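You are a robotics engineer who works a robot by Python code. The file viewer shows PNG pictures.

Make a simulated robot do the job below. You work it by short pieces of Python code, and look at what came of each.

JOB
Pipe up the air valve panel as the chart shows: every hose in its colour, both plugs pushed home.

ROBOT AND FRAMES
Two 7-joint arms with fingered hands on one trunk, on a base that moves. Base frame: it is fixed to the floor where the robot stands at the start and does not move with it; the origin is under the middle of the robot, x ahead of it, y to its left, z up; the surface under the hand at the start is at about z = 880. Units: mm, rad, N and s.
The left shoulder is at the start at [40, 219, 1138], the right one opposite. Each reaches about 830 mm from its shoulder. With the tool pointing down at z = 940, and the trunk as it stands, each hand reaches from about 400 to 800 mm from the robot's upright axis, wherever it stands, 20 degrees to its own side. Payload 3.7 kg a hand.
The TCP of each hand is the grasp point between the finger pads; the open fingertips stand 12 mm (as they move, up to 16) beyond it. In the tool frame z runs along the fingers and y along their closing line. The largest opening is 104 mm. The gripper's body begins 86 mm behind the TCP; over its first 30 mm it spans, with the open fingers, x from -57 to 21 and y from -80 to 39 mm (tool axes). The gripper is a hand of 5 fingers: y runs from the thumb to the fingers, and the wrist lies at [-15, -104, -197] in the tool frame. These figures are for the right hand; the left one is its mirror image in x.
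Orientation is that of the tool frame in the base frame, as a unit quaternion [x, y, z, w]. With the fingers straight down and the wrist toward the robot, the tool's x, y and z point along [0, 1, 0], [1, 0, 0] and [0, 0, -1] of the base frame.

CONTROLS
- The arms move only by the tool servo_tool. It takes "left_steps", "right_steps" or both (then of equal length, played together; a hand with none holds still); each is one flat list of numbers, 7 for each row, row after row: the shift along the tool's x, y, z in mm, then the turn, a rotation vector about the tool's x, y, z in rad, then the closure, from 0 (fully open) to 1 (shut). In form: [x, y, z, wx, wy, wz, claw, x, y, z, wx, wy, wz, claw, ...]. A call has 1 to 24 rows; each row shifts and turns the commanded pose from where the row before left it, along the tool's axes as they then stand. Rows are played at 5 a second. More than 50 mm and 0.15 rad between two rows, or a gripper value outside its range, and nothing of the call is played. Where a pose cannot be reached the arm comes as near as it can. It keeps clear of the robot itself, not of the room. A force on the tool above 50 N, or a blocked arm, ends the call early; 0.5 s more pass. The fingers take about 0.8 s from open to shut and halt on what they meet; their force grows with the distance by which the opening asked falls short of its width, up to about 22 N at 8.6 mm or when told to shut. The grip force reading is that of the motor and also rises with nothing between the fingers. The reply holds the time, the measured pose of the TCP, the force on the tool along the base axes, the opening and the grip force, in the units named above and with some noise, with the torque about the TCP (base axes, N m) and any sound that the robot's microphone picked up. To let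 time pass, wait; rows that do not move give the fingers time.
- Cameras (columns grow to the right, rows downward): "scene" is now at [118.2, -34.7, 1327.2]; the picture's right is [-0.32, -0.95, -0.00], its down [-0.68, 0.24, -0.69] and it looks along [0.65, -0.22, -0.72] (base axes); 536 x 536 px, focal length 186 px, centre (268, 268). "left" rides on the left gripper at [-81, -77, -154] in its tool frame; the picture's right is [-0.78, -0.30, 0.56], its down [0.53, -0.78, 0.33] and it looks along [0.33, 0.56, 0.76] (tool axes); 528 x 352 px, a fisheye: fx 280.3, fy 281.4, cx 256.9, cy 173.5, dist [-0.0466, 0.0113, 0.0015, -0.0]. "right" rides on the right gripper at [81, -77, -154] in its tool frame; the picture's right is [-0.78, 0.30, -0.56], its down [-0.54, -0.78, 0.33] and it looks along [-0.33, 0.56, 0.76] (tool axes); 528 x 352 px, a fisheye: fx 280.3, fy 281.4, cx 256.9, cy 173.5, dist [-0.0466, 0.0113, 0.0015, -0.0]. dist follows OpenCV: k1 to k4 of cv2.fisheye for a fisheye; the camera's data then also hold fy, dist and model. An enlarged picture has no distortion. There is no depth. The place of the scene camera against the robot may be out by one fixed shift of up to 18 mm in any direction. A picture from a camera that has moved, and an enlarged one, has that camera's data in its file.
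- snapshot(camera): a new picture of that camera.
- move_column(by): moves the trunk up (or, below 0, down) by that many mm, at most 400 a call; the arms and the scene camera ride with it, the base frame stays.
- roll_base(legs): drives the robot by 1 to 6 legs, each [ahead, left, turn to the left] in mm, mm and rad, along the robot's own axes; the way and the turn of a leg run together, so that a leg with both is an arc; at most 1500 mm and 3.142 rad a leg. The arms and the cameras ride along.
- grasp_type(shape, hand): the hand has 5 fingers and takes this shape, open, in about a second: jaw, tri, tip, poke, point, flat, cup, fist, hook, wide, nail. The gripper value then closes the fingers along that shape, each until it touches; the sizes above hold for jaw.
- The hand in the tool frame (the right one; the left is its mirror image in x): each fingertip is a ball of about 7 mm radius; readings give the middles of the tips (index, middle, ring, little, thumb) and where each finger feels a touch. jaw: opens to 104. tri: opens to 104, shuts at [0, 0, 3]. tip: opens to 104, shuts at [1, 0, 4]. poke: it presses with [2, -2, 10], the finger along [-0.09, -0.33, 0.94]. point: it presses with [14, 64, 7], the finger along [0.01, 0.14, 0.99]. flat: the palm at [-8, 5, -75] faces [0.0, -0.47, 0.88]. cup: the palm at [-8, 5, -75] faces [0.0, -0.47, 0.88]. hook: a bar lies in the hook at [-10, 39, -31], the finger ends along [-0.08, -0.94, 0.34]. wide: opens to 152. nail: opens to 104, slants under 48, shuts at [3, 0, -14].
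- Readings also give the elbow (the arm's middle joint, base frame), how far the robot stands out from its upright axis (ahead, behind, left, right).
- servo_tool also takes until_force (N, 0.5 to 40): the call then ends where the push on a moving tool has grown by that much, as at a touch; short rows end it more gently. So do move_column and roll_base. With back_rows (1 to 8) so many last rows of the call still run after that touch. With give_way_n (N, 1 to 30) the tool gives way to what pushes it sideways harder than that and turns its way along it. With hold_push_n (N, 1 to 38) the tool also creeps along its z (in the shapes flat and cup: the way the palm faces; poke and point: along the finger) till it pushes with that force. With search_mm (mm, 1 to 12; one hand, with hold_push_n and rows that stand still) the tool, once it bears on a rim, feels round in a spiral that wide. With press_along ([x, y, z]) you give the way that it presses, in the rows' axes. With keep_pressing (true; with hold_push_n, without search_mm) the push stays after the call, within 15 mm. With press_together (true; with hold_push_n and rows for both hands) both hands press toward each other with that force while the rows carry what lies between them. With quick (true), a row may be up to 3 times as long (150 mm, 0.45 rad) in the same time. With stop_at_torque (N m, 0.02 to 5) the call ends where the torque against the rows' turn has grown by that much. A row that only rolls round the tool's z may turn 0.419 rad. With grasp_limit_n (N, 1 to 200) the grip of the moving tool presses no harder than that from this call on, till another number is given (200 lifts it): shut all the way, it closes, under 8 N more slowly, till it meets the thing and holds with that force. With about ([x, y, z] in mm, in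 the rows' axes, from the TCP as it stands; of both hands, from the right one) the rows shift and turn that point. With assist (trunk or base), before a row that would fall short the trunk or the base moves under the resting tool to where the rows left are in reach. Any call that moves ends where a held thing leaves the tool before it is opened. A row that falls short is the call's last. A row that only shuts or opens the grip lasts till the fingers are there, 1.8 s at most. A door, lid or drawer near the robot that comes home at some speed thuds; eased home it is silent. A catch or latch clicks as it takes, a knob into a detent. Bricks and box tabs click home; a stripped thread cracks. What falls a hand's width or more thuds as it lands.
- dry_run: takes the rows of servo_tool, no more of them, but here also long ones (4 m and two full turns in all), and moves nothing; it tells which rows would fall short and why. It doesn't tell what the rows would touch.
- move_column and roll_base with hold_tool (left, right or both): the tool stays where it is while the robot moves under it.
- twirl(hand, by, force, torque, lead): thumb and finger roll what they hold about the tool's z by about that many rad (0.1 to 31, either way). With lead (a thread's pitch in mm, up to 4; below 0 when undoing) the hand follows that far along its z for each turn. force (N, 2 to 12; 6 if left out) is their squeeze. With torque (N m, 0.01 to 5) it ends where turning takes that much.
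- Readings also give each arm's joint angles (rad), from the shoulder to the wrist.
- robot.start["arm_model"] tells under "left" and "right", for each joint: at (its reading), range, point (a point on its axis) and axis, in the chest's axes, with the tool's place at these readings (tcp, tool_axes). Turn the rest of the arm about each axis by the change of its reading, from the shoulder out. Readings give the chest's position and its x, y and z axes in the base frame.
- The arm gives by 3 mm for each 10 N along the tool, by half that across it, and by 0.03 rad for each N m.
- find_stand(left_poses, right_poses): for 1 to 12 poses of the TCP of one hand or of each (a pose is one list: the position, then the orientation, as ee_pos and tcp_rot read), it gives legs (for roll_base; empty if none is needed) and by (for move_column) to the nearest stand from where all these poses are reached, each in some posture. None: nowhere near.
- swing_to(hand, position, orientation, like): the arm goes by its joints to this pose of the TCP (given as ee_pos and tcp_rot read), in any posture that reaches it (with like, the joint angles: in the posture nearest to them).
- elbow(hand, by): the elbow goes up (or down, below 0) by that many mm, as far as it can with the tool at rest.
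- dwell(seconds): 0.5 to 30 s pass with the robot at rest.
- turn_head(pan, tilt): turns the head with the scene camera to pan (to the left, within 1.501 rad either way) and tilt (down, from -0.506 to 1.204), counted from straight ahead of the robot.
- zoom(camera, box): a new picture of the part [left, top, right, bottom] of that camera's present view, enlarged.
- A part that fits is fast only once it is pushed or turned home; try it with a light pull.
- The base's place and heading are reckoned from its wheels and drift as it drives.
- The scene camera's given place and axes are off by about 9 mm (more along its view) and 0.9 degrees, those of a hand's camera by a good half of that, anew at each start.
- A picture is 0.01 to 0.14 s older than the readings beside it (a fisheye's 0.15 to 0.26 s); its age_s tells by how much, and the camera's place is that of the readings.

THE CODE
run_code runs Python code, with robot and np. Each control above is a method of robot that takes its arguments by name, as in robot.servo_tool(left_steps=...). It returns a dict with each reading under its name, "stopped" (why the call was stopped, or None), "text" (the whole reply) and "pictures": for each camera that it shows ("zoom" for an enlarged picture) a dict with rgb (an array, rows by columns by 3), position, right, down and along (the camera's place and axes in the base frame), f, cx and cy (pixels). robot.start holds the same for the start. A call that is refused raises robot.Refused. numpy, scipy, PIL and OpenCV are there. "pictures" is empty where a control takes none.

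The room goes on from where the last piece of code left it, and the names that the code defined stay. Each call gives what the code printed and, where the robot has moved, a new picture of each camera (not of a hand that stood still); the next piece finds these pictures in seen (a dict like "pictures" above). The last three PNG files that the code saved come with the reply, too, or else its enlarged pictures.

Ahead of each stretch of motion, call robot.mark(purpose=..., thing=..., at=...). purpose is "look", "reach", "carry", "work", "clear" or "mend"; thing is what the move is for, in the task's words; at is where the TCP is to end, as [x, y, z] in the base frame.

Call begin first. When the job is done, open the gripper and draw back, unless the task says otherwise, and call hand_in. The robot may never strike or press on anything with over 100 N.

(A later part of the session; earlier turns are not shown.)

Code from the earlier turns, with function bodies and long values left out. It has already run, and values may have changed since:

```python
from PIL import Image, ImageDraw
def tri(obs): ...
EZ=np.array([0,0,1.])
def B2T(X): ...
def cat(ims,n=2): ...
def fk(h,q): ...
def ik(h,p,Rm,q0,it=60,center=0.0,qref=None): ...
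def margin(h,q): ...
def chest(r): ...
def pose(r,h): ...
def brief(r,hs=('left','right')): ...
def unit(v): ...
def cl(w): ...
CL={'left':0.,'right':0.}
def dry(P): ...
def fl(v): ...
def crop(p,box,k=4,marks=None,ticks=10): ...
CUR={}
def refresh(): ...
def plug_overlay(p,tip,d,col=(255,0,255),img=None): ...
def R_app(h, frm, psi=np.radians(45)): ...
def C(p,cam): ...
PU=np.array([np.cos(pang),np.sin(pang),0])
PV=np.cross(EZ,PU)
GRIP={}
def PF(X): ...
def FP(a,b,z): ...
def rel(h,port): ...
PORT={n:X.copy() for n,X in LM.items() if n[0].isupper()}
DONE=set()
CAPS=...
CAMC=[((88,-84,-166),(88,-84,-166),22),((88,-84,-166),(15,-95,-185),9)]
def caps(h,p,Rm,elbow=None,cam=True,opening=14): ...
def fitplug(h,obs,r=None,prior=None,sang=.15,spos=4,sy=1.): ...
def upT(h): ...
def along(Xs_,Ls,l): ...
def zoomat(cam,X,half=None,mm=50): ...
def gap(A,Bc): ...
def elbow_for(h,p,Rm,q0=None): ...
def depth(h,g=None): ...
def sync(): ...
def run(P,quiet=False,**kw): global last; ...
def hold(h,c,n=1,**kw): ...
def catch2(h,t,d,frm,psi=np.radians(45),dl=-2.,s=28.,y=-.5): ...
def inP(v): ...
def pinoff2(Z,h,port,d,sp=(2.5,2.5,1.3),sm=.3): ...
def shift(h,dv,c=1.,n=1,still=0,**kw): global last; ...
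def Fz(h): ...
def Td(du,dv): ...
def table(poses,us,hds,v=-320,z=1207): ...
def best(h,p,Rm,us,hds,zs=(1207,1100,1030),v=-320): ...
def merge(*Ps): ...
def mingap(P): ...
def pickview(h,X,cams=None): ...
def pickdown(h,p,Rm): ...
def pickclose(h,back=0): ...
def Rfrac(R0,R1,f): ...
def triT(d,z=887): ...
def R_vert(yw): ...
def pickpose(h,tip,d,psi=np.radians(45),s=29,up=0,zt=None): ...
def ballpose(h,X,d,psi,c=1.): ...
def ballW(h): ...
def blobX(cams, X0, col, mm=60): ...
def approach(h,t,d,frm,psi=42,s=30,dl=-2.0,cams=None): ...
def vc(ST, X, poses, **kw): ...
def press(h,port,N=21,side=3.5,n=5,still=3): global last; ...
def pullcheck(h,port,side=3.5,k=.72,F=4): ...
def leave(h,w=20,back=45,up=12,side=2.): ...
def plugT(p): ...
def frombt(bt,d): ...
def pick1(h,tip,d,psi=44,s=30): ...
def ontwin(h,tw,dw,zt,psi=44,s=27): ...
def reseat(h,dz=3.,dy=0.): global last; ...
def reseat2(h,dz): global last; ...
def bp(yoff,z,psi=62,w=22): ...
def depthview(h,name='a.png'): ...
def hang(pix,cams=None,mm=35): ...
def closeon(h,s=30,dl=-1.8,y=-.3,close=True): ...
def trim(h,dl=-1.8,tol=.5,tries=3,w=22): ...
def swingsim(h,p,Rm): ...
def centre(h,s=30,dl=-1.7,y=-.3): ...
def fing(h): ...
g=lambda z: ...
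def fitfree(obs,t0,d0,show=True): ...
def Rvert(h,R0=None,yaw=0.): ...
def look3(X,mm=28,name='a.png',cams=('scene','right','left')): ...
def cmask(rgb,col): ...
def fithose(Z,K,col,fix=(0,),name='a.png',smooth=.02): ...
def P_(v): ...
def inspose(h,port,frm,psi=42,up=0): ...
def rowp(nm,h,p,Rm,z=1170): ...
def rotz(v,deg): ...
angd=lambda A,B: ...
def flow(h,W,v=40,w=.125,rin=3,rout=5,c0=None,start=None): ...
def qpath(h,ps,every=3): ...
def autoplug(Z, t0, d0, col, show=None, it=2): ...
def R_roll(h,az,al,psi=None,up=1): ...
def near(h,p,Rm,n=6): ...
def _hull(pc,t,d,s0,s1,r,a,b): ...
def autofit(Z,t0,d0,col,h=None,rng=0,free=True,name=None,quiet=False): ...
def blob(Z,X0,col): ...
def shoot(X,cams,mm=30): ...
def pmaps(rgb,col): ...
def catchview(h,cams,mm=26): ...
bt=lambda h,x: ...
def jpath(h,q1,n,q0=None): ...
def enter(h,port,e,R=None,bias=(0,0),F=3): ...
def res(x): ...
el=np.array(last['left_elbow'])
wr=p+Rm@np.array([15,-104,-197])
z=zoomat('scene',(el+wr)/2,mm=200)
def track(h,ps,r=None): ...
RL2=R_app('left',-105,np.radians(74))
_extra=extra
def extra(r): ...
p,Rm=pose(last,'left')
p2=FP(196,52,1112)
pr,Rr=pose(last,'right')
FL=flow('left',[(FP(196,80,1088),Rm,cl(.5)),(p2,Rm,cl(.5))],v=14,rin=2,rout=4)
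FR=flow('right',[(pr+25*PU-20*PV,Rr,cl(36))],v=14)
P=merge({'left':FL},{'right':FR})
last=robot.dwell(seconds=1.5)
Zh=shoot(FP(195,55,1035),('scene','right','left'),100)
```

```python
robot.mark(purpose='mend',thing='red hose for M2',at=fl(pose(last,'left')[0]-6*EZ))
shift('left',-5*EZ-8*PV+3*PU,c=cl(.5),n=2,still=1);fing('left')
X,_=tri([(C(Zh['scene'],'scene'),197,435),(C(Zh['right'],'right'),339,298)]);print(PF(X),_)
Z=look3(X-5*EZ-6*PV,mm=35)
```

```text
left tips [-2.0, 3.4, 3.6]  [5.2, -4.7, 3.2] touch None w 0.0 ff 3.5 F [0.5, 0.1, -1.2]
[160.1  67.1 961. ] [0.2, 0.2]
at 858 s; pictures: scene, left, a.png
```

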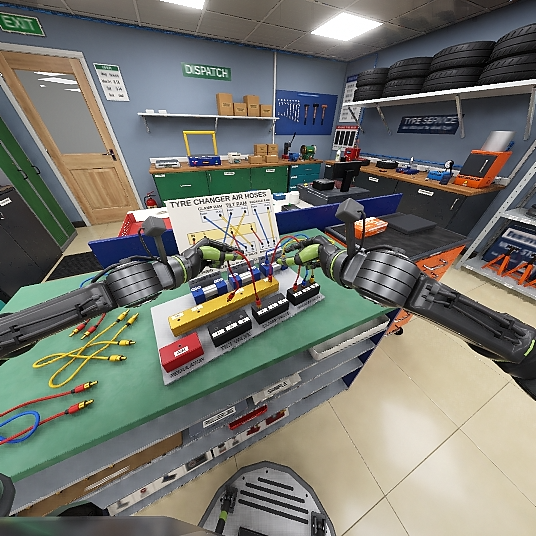

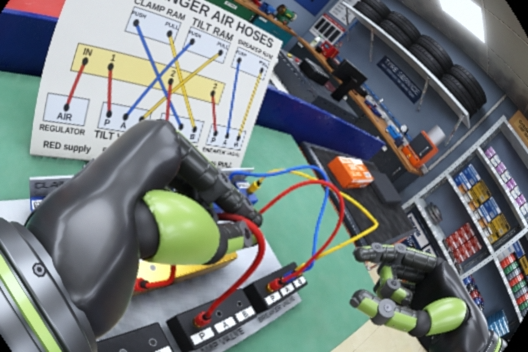

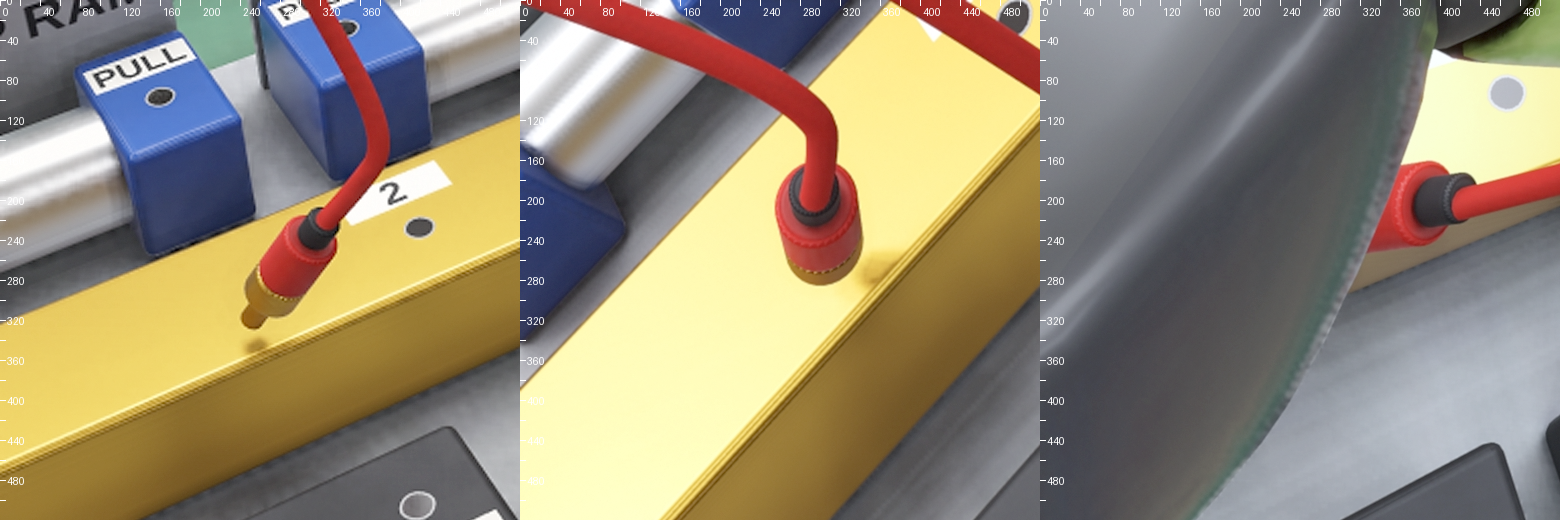

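```python
import inspect
refresh();brief(last)
zs=zoomat('scene',FP(200,50,1030),mm=150)
cat([Image.fromarray(g(zs)['rgb']) if isinstance(g(zs),dict) else g(zs)],1).save('a.png')
cat([Image.fromarray(CUR['left']['rgb']).resize((990,660)),Image.fromarray(CUR['right']['rgb']).resize((990,660))],2).save('b.png')
Z=look3(FP(160,63,956),mm=45,name='c.png')
```

```text
t 856.2 stopped None base T [ 542.8 -320.9] hd 54.8 chest z 1168.2
  left T [ 689.2  181.3 1107.7] F [0.5, 0.1, -1.2] w 0.0 ff 3.5 q [ 0.73  1.22 -0.7   2.34  0.47 -0.72  2.34]
  right T [ 781.2  113.9 1120.6] F [0.1, 0.1, -0.1] w 33.9 ff 0.0 q [ 1.25  0.54 -1.11  2.14  0.55 -1.16  2.2 ]
at 858 s; pictures: a.png, b.png, c.png
```

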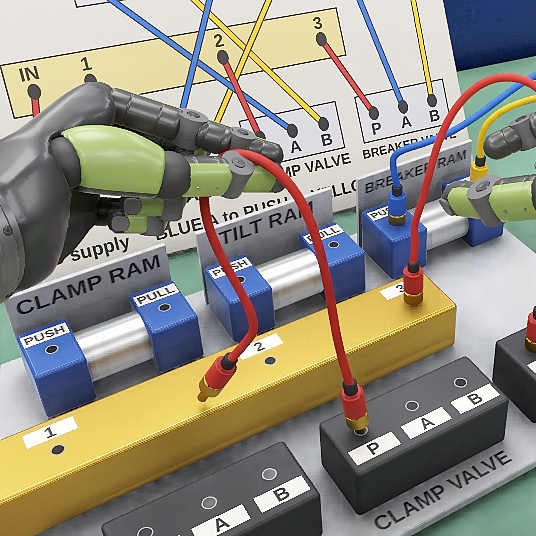

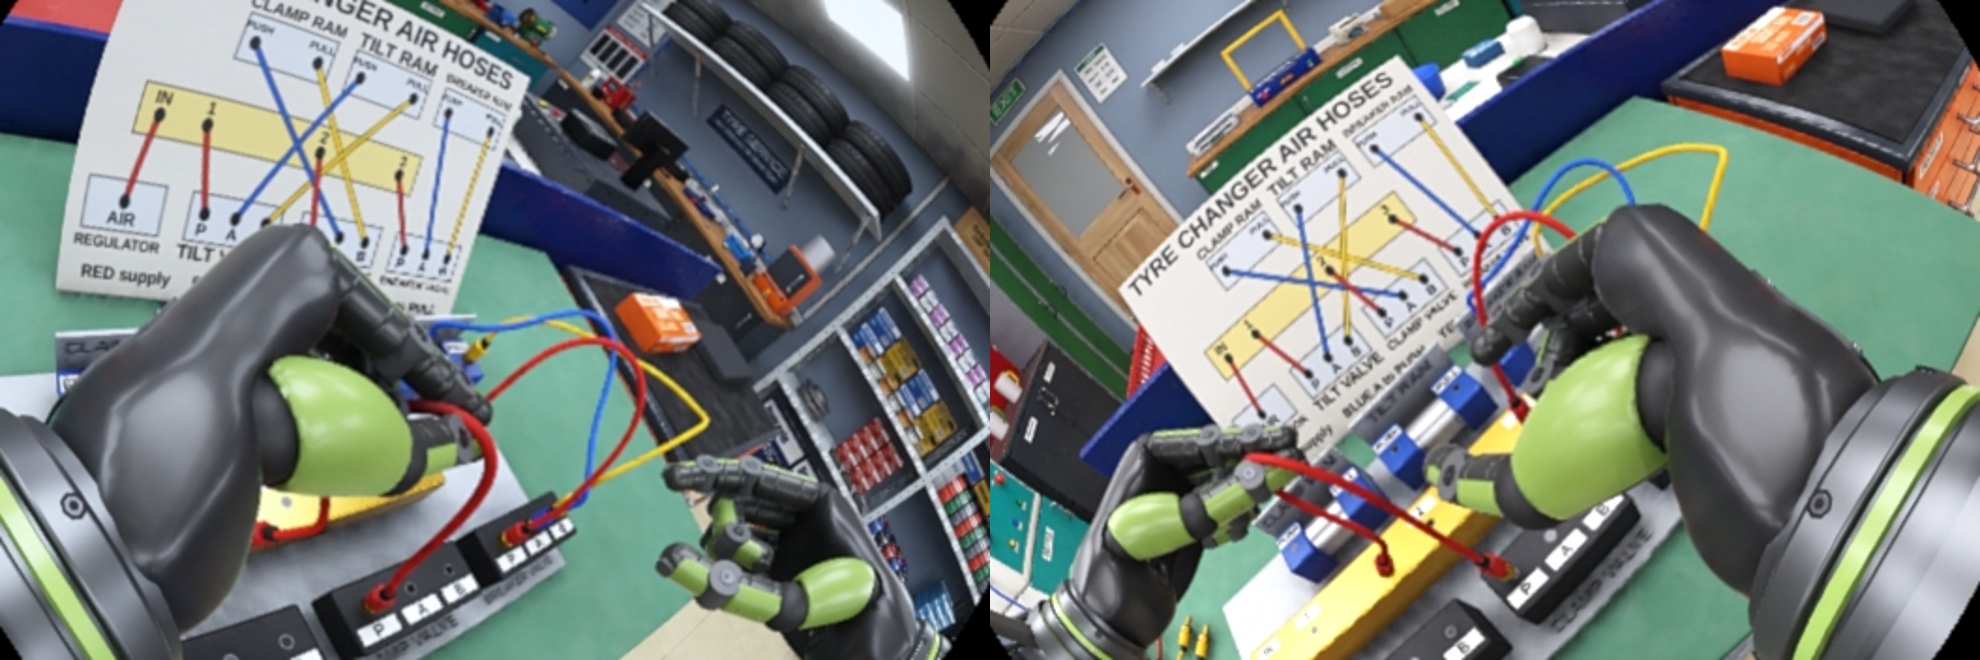

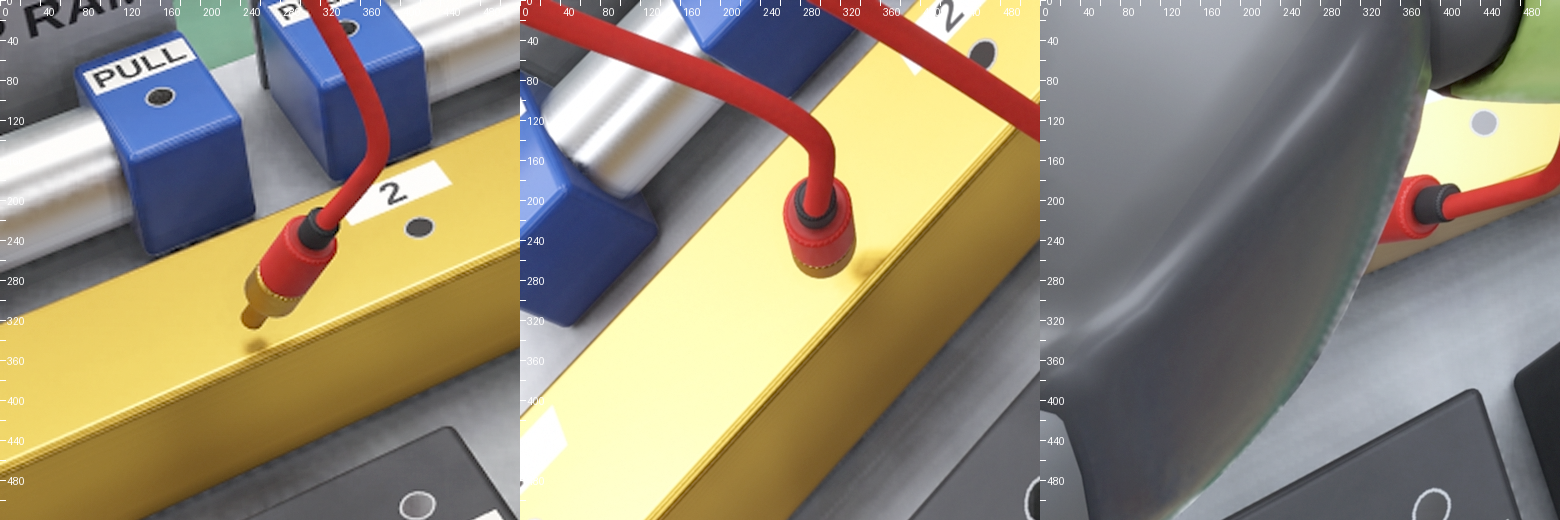

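```python
t,d=fitfree([(Z['scene'],'scene',0,(252,320),.3),(Z['scene'],'scene',47,(322,222),.5),(Z['right'],'right',47,(295,196),.6),(Z['left'],'left',47,(415,200),.8)],FP(148,70,937),unit(-.64*PU-.76*EZ))
```

```text
tip [155.9  71.8 933.5] dir [-0.3  0.4 -0.9] res [-0.   0.   1.3 -1.4  0.1 -0.  -2.4  1.3]
at 858 s; pictures: none, as the robot has not moved
```

```python
for c_ in Z: print(c_,PF(Z[c_]['position']))
print(CAPS,CAMC)
cat([crop(g(dict(z,rgb=np.array(plug_overlay(C(z,c_),t,d,col=(0,255,255))))),(160,120,460,380),2,ticks=20) for c_,z in Z.items()],3).save('a.png')
ZH={c_:zoomat(c_,FP(195,40,1030),mm=110) for c_ in('scene','right','left')}
K=[FP(227,0,963),FP(226,4,1000),FP(222,12,1045),FP(214,22,1090),FP(198,40,1118),FP(180,55,1085),FP(180,55,1040),FP(182,55,1000),t-47*d]
Xh,sh=fithose(ZH,K,'red',fix=(0,-1),name='b.png')
for i in range(0,len(sh),7): print(int(sh[i]),PF(Xh[i]).round())
```

```text
scene [  52.8 -318.3 1374. ]
right [ 267.8 -162.2 1261.8]
left [  58.     1.4 1227.1]
[((0, -12, 3), (0, -22, -22), 8.5), ((0, -22, -22), (2, -35, -50), 10), ((2, -35, -50), (3, -45, -95), 18), ((0, 11, 4), (0, 18, -20), 8), ((0, 18, -20), (0, 25, -48), 9), ((0, 25, -48), (5, 22, -95), 11), ((-10, 28, -45), (-10, 5, -40), 9), ((-27, 28, -48), (-26, 3, -46), 9), ((-45, 25, -58), (-38, 0, -55), 9), ((-10, 28, -45), (-12, 20, -95), 10), ((-27, 28, -48), (-28, 20, -95), 10), ((-45, 25, -58), (-46, 18, -95), 10), ((-35, 8, -105), (-30, -60, -140), 24), ((0, 8, -105), (0, -60, -140), 24), ((-15, -70, -150), (-15, -104, -197), 42)] [((88, -84, -166), (88, -84, -166), 22), ((88, -84, -166), (15, -95, -185), 9)]
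0 [227.   0. 963.]
67 [ 180.    1. 1012.]
87 [ 184.   -5. 1026.]
115 [ 211.  -10. 1026.]
142 [ 237.  -12. 1029.]
169 [ 238.   -4. 1053.]
215 [ 216.   11. 1090.]
247 [ 197.   26. 1111.]
259 [ 193.   34. 1106.]
267 [ 197.   35. 1099.]
275 [ 198.   32. 1105.]
283 [ 196.   30. 1103.]
320 [ 191.   36. 1066.]
372 [ 186.   47. 1015.]
404 [185.  53. 985.]
410 [187.  54. 981.]
417 [188.  52. 988.]
423 [184.  52. 989.]
at 858 s; pictures: a.png, b.png
```

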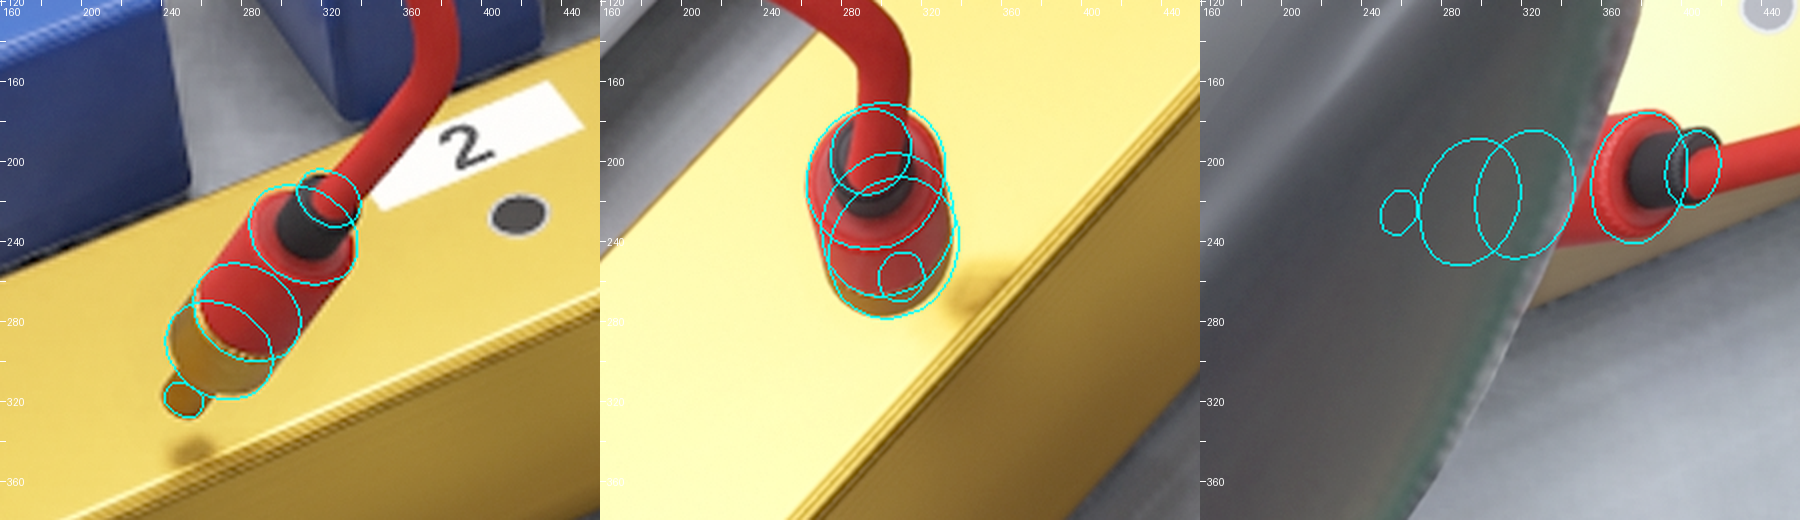

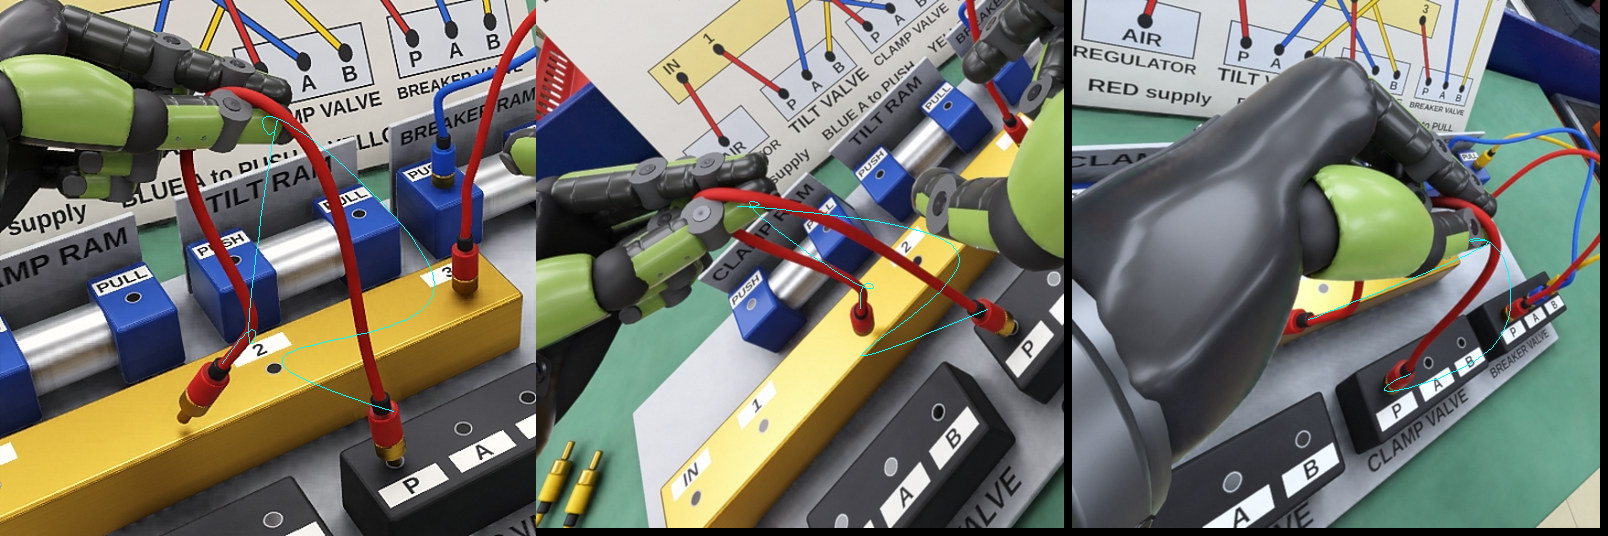

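```python
print(np.array2string(np.array([d@PU,d@PV,d[2]]),precision=2));t4,d4=t.copy(),d.copy()
ims=[]
for pn in('P2','M3','P3'):
    for c_ in('scene','right','left'):
        z=zoomat(c_,PORT[pn]+14*EZ,mm=28)
        ims.append(crop(g(dict(z,rgb=np.array(plug_overlay(C(z,c_),PORT[pn]-14*EZ,-EZ,col=(0,255,255))))),(0,0,520,520),1,ticks=20))
cat(ims,3).save('a.png')
```

```text
[-0.35  0.36 -0.86]
at 858 s; pictures: a.png
```

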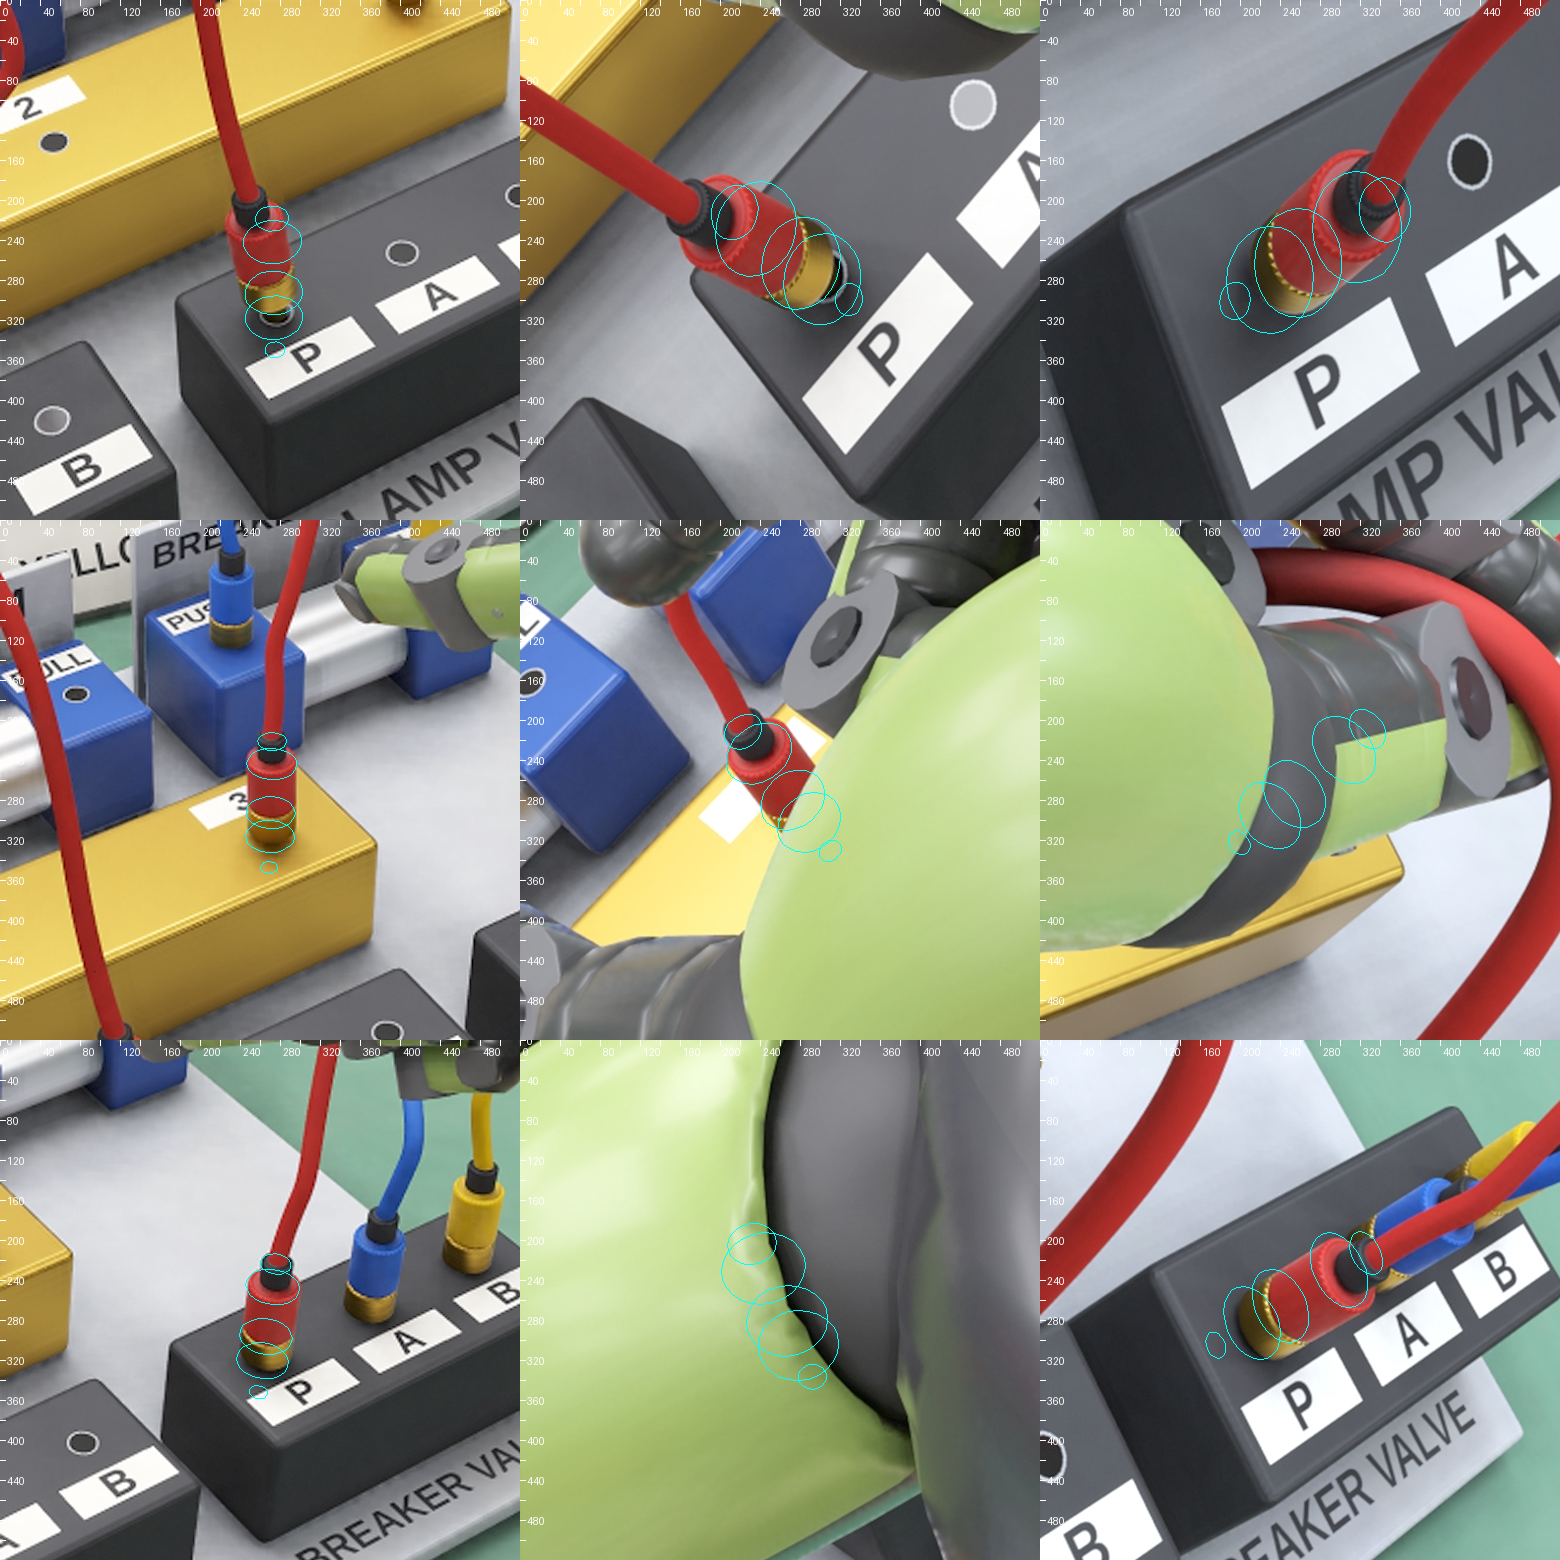

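```python
DONE.discard('P2')
pL,RL=pose(last,'left');print(PF(pL))
WL=[(FP(208,24,1106.5),RL,CL['left']),(FP(212,15,1103),RL,CL['left'])]
for frm in(20,30,40):
    p1,R1,n1=catch2('right',PORT['P2']-7*EZ,-EZ,frm,np.radians(45),dl=-1.8,s=30)
    pR,RR=pose(last,'right')
    P=merge({'left':flow('left',WL,v=8)},{'right':flow('right',[(p1-70*n1+45*EZ,Rfrac(RR,R1,.7),cl(32)),(p1-30*n1+6*EZ,R1,cl(30))],v=32)})
    print(frm,len(P['right']),PF(p1),np.round([n1@PU,n1@PV,n1[2]],2));track('right',P['right']+[(p1,R1,0)]);track('left',P['left']);mingap(P);print(gap(caps('left',*WL[-1][:2]),caps('right',p1,R1)))
```

```text
[ 199.4   44.6 1107.7]
20 10 [227.7  -0.6 955.8] [-0.3  0.9  0. ]
  track right end [ 1.05  0.19 -1.34  1.92  0.19 -1.52  2.24] min margin 0.26 maxerr 0.0 elbow over table z 9999
  track left end [ 0.66  1.08 -0.65  2.39  0.41 -0.87  2.3 ] min margin 0.12 maxerr 0.0 elbow over table z 1052
  min hand gap 67 at row 9
(np.float64(37.0444048475713), 2, 15)
30 10 [227.9  -0.4 955.8] [-0.5  0.9  0. ]
  track right end [ 1.06  0.27 -1.32  1.93  0.29 -1.33  2.1 ] min margin 0.31 maxerr 0.0 elbow over table z 9999
  track left end [ 0.66  1.08 -0.65  2.39  0.41 -0.87  2.3 ] min margin 0.12 maxerr 0.0 elbow over table z 1052
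  min hand gap 79 at row 9
(np.float64(48.92572659783009), 2, 15)
40 10 [228.   -0.2 955.8] [-0.6  0.8  0. ]
  track right end [ 1.08  0.34 -1.32  1.91  0.42 -1.12  1.94] min margin 0.35 maxerr 0.0 elbow over table z 9999
  track left end [ 0.66  1.08 -0.65  2.39  0.41 -0.87  2.3 ] min margin 0.12 maxerr 0.0 elbow over table z 1052
  min hand gap 84 at row 0
(np.float64(60.52985954516947), 2, 15)
at 858 s; pictures: none, as the robot has not moved
```

```python
p1,R1,n1=catch2('right',PORT['P2']-7*EZ,-EZ,30,np.radians(45),dl=-1.8,s=30)
P=merge({'left':flow('left',WL,v=8)},{'right':flow('right',[(p1-70*n1+45*EZ,Rfrac(RR,R1,.7),cl(32)),(p1-26*n1+4*EZ,R1,cl(30))],v=32)})
robot.mark(purpose='mend',thing='red plug in P2 that came loose',at=fl(p1))
run(P);fing('left');fing('right')
Z=look3(PORT['P2']+16*EZ,mm=30)
zs=zoomat('scene',FP(200,30,1020),mm=140);Image.fromarray(g(zs)['rgb']).resize((900,900)).save('b.png')
```

```text
left err [-0.5 -1.7 -0.8] rot 0.000
   right err [ 0.1 -0.3 -0.5] rot 0.005
  left tips [-2.0, 3.4, 3.6]  [5.2, -4.7, 3.2] touch None w 0.0 ff 3.1 F [1.2, 0.2, -0.4]
  right tips [0.0, 21.7, 3.8]  [0.9, -22.7, 3.1] touch None w 31.3 ff 0.2 F [0.5, -0.4, 0.3]
at 860 s; pictures: scene, right, left, a.png, b.png
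```

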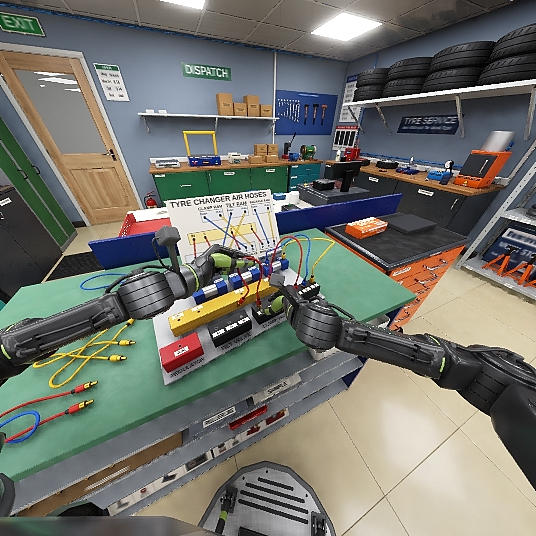

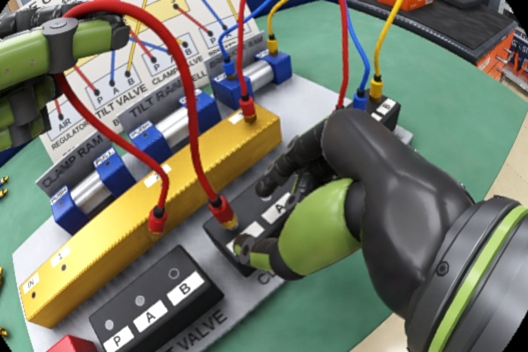

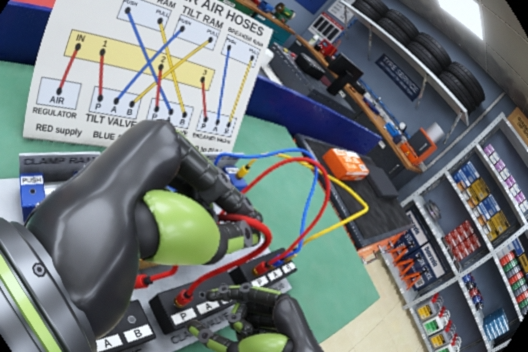

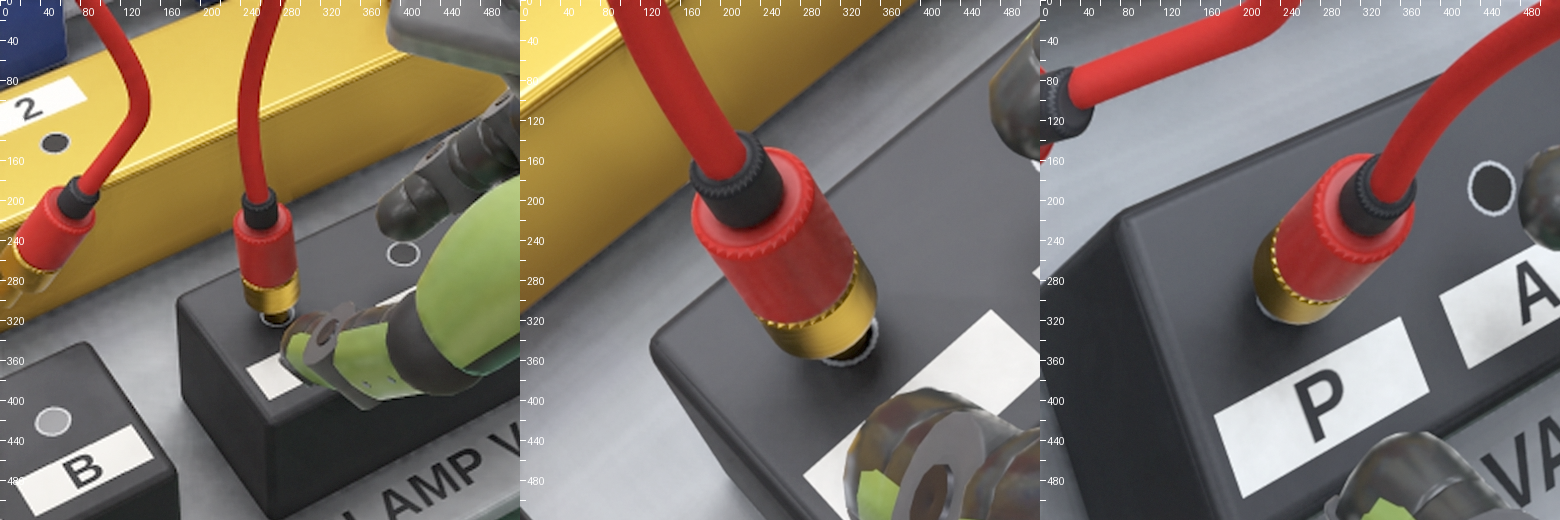

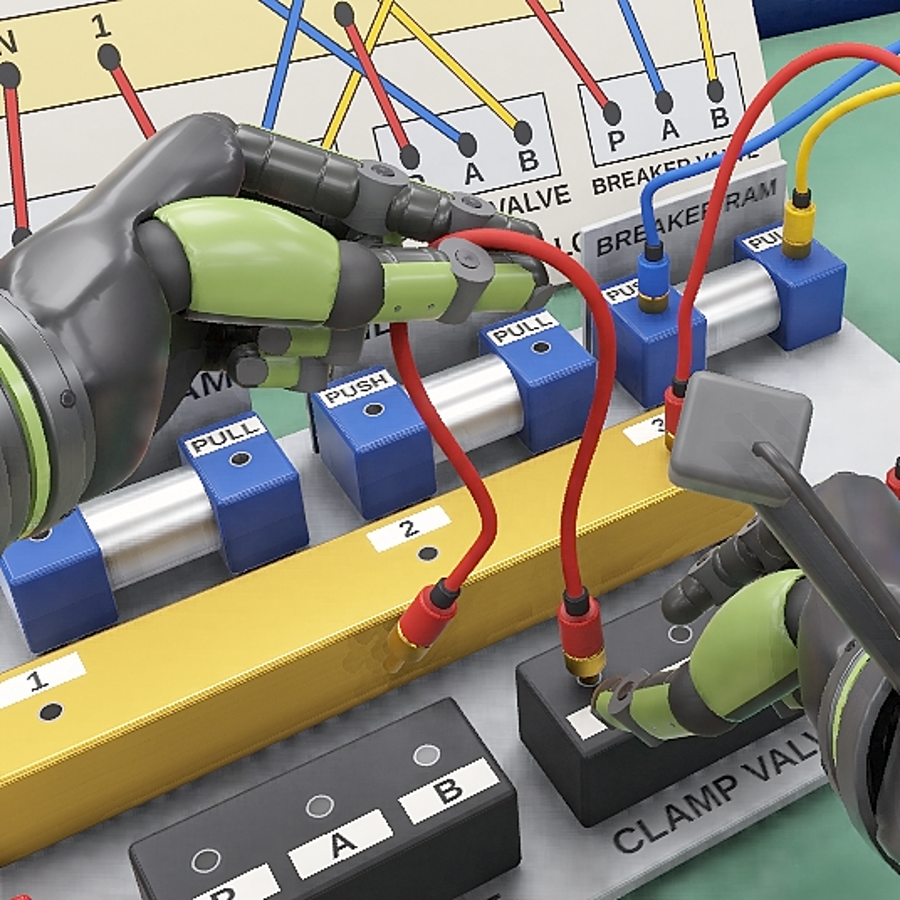

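```python
t,d=fitfree([(Z['scene'],'scene',47,(259,199),.4),(Z['scene'],'scene',14,(272,297),.4),(Z['right'],'right',47,(203,165),.6),(Z['right'],'right',14,(302,312),.6),(Z['left'],'left',47,(343,186),.8),(Z['left'],'left',14,(255,283),.8)],PORT['P2']-7*EZ,-EZ)
print(PF(t-7*d),PF(t-30*d),np.array2string(np.array([d@PU,d@PV,d[2]]),precision=2))
cat([crop(g(dict(z,rgb=np.array(plug_overlay(C(z,c_),t,d,col=(0,255,255))))),(140,110,440,400),2,ticks=20) for c_,z in Z.items()],3).save('a.png')
```

```text
tip [226.3  -2.  924.2] dir [ 0.1 -0.1 -1. ] res [ 0.2  0.8  0.6  0.7 -0.8 -1.3 -1.2 -0.4  0.3  0.3  0.4 -0.4]
[225.9  -1.5 931.1] [224.7   0.  954. ] [ 0.05 -0.07 -1.  ]
at 860 s; pictures: a.png
```

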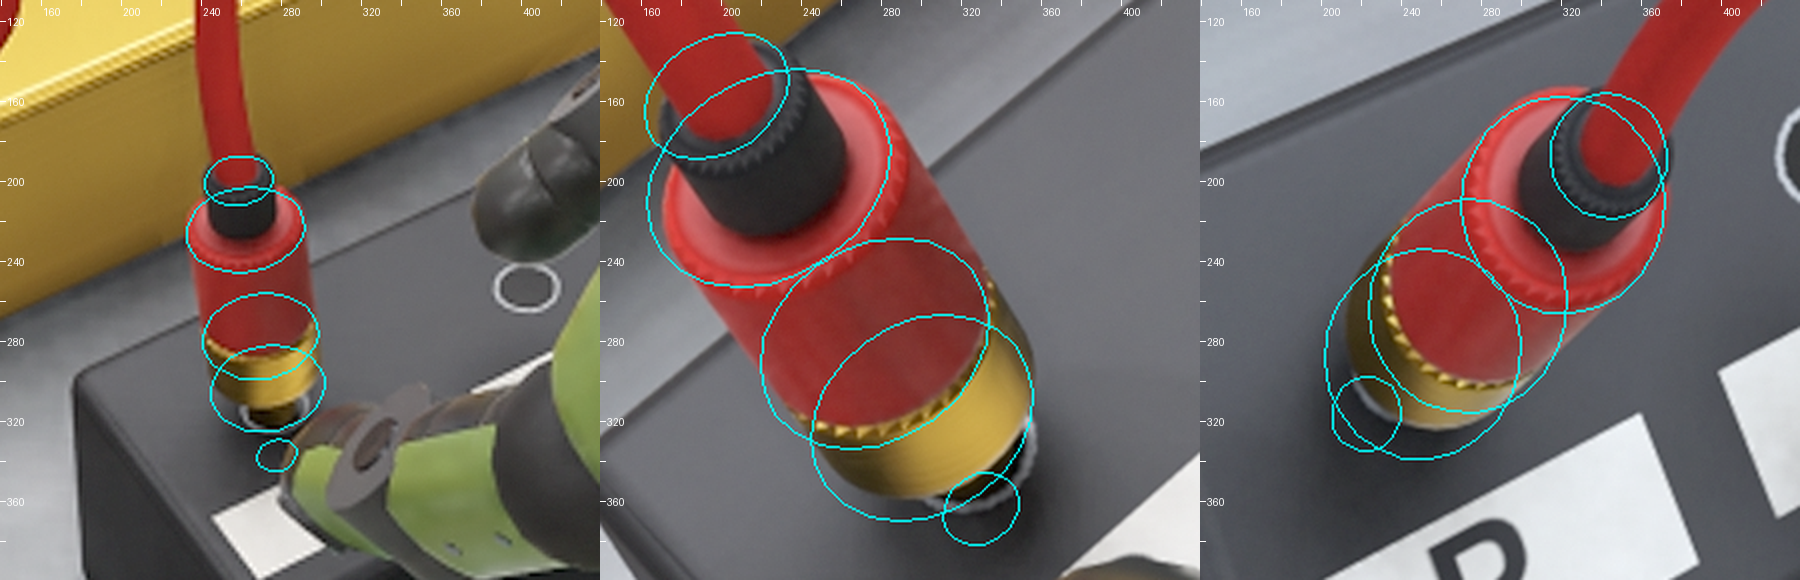

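```python
p1,R1,n1=catch2('right',t+.4*PU+.4*PV,d,30,np.radians(45),dl=-1.8,s=30)
robot.mark(purpose='mend',thing='red plug in P2 that came loose',at=fl(p1))
run({'right':flow('right',[(p1,R1,cl(26))],v=12,rin=1,rout=3)})
tw,dw=t+.4*PU+.4*PV,d;p,Rm=pose(last,'right');GRIP['right']=(Rm.T@(tw-p),Rm.T@dw);depth('right')
Z=catchview('right',('scene','right','left'))
```

```text
right err [-0.8  1.2  0.7] rot 0.002
   right depth offset -3.2 (+ is outward), grip 30.8 from tip, y -0.4
  right tips [0.4, 19.8, 5.0]  [-0.1, -20.9, 3.1] touch None w 25.4 ff 0.0 F [-0.5, 0.4, 1.0]
at 862 s; pictures: scene, right, a.png
```

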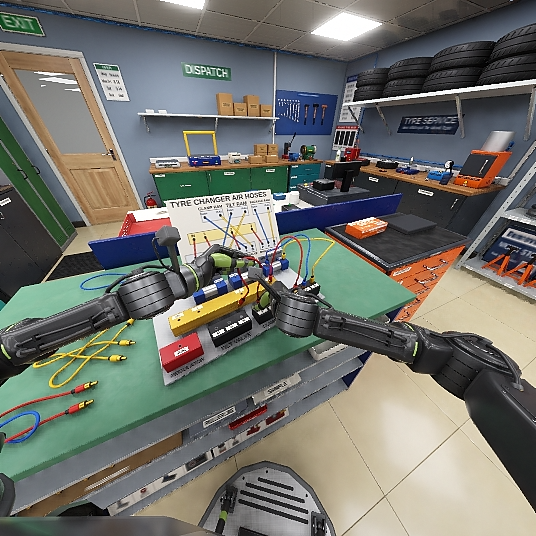

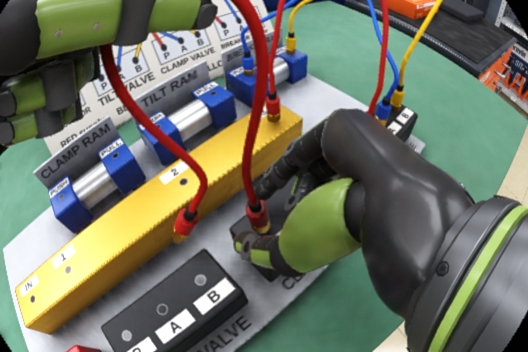

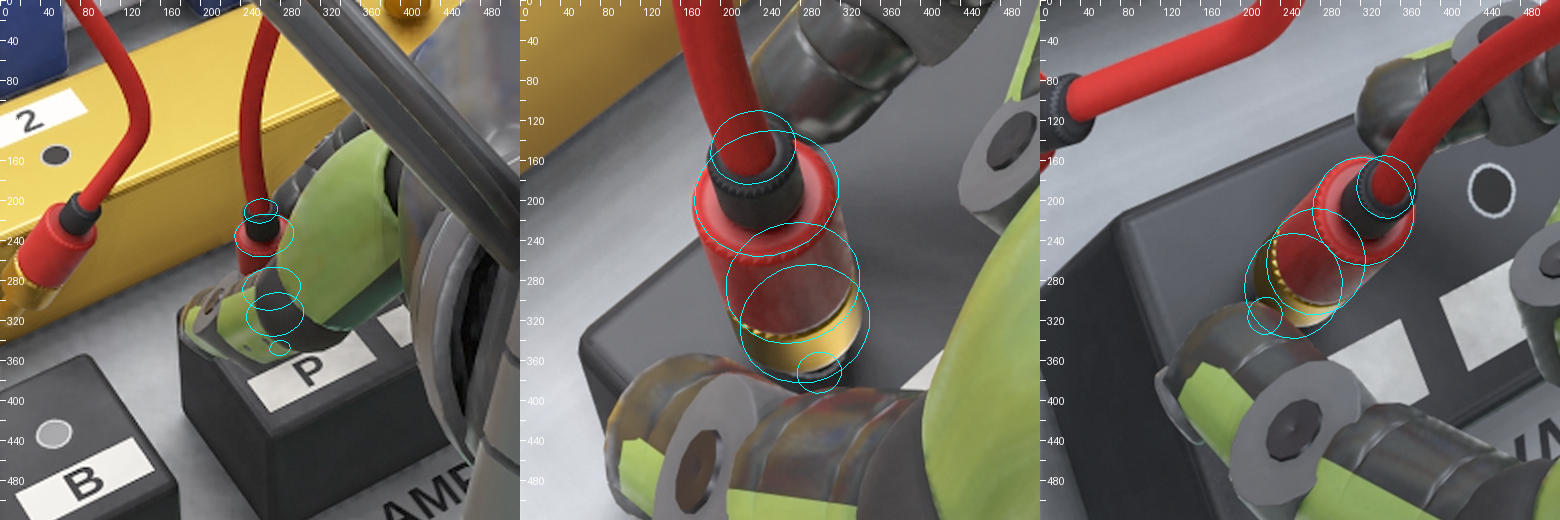

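```python
fitplug('right',[(Z['scene'],'scene',47,(262,211)),(Z['right'],'right',47,(237,155)),(Z['right'],'right',39,(246,200)),(Z['right'],'right',14,(283,318)),(Z['left'],'left',47,(346,187)),(Z['left'],'left',39,(323,211))],sy=4,spos=6)
depth('right');print(trim('right',dl=-1.7))
hold('right',1.,n=2,grasp_limit_n=200);fing('right')
Z=catchview('right',('scene','right','left'))
```

```text
right tip [-23.8  -0.9  23.6] centre [-2.6 -0.5  2.4] y0 -0.5 psi 45.0 side -0.8 res/sigma [-0.1  0.3 -0.2 -0.5  0.1 -0.5 -0.1  0.   0.   0.1  0.1  0.1]
   right depth offset -3.2 (+ is outward), grip 31.2 from tip, y -0.5
   right depth offset -3.2 (+ is outward), grip 31.2 from tip, y -0.5
   right depth offset -2.9 (+ is outward), grip 30.5 from tip, y -1.1
   right depth offset -1.1 (+ is outward), grip 29.2 from tip, y -0.9
   right depth offset -1.0 (+ is outward), grip 30.7 from tip, y -1.0
False
  right tips [1.2, 10.7, 3.5]  [-1.8, -11.5, 2.0] touch [[-0.4, 6.7, 4.0], None, None, None, [-1.1, -6.5, 3.0]] w 7.5 ff 22.0 F [-0.6, 0.1, 0.8]
  right tips [1.2, 10.7, 3.5]  [-1.8, -11.5, 2.0] touch [[-0.4, 6.7, 4.0], None, None, None, [-1.1, -6.5, 3.0]] w 7.5 ff 22.0 F [-0.6, 0.1, 0.8]
at 866 s; pictures: scene, right, a.png
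```

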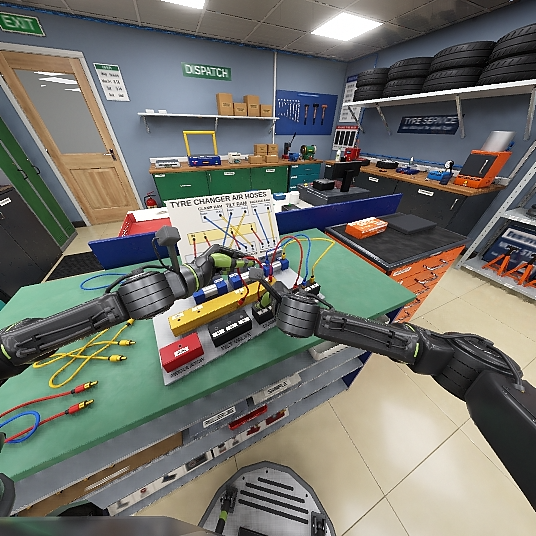

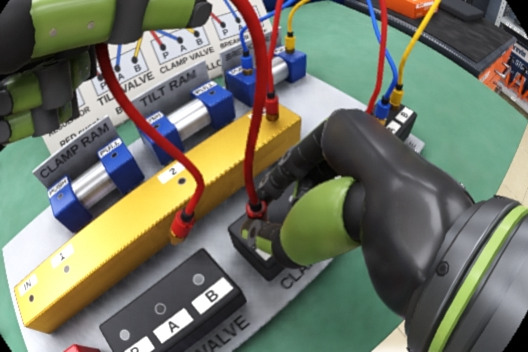

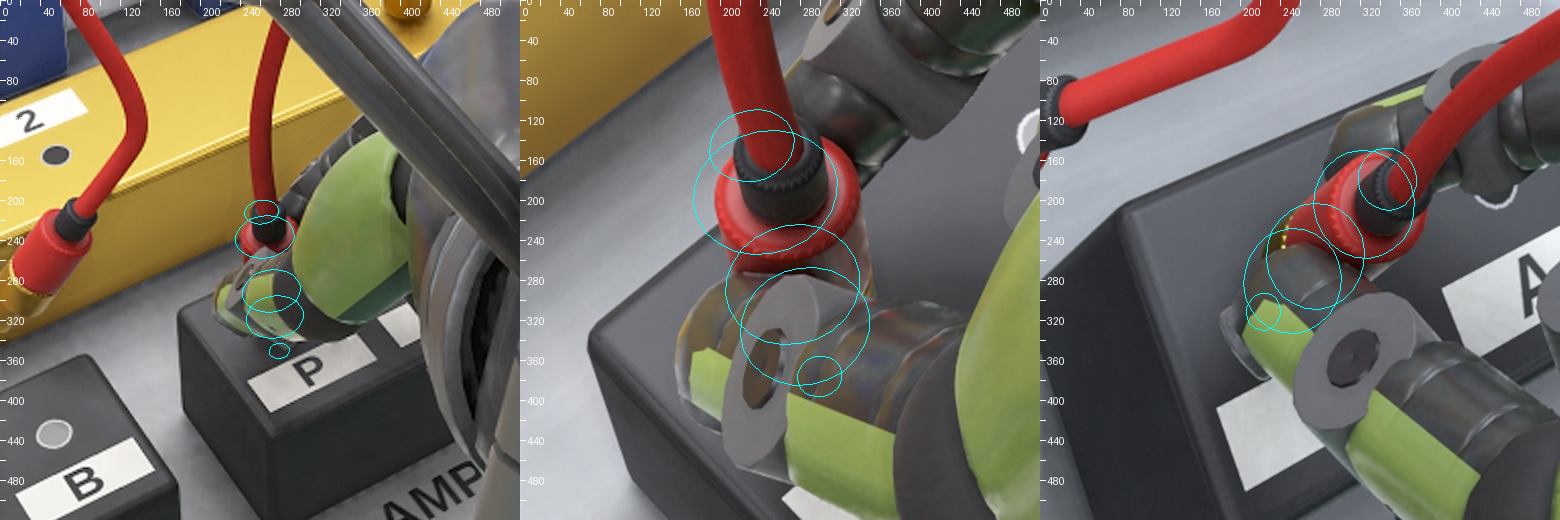

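```python
fitplug('right',[(Z['scene'],'scene',47,(270,213)),(Z['right'],'right',47,(259,156)),(Z['right'],'right',39,(266,197)),(Z['left'],'left',47,(351,195)),(Z['left'],'left',39,(330,213))],sy=1,spos=4)
depth('right');rel('right','P2')
robot.mark(purpose='work',thing='press the red plug home in P2',at=fl(pose(last,'right')[0]-8*EZ))
print(press('right','P2',side=2.5))
Z=look3(PORT['P2']+16*EZ,mm=30)
```

```text
right tip [-22.2   0.1  25.2] centre [-1.9 -0.6  3.2] y0 -0.2 psi 42.7 side 1.4 res/sigma [-0.7  1.6 -0.6 -0.1 -0.4  0.   1.1 -0.9  0.5 -0.3]
   right depth offset -2.2 (+ is outward), grip 31.2 from tip, y -0.6
   right P2 pin [ 0.7 -1.5 -7.5] tilt 3.1 -1.1 F [-0.6  0.1  0.8]
  >> []
   right P2 pin [  0.5  -1.4 -19.3] tilt 3.5 0.0 F [ 3.6 -1.  19. ]
  right tips [1.2, 10.7, 3.5]  [2.4, -11.2, 1.6] touch [[0.8, 7.0, 4.8], None, None, None, [3.3, -5.8, 2.7]] w 8.1 ff 22.3 F [3.5, -1.2, 19.0]
False
at 868 s; pictures: scene, right, a.png
```

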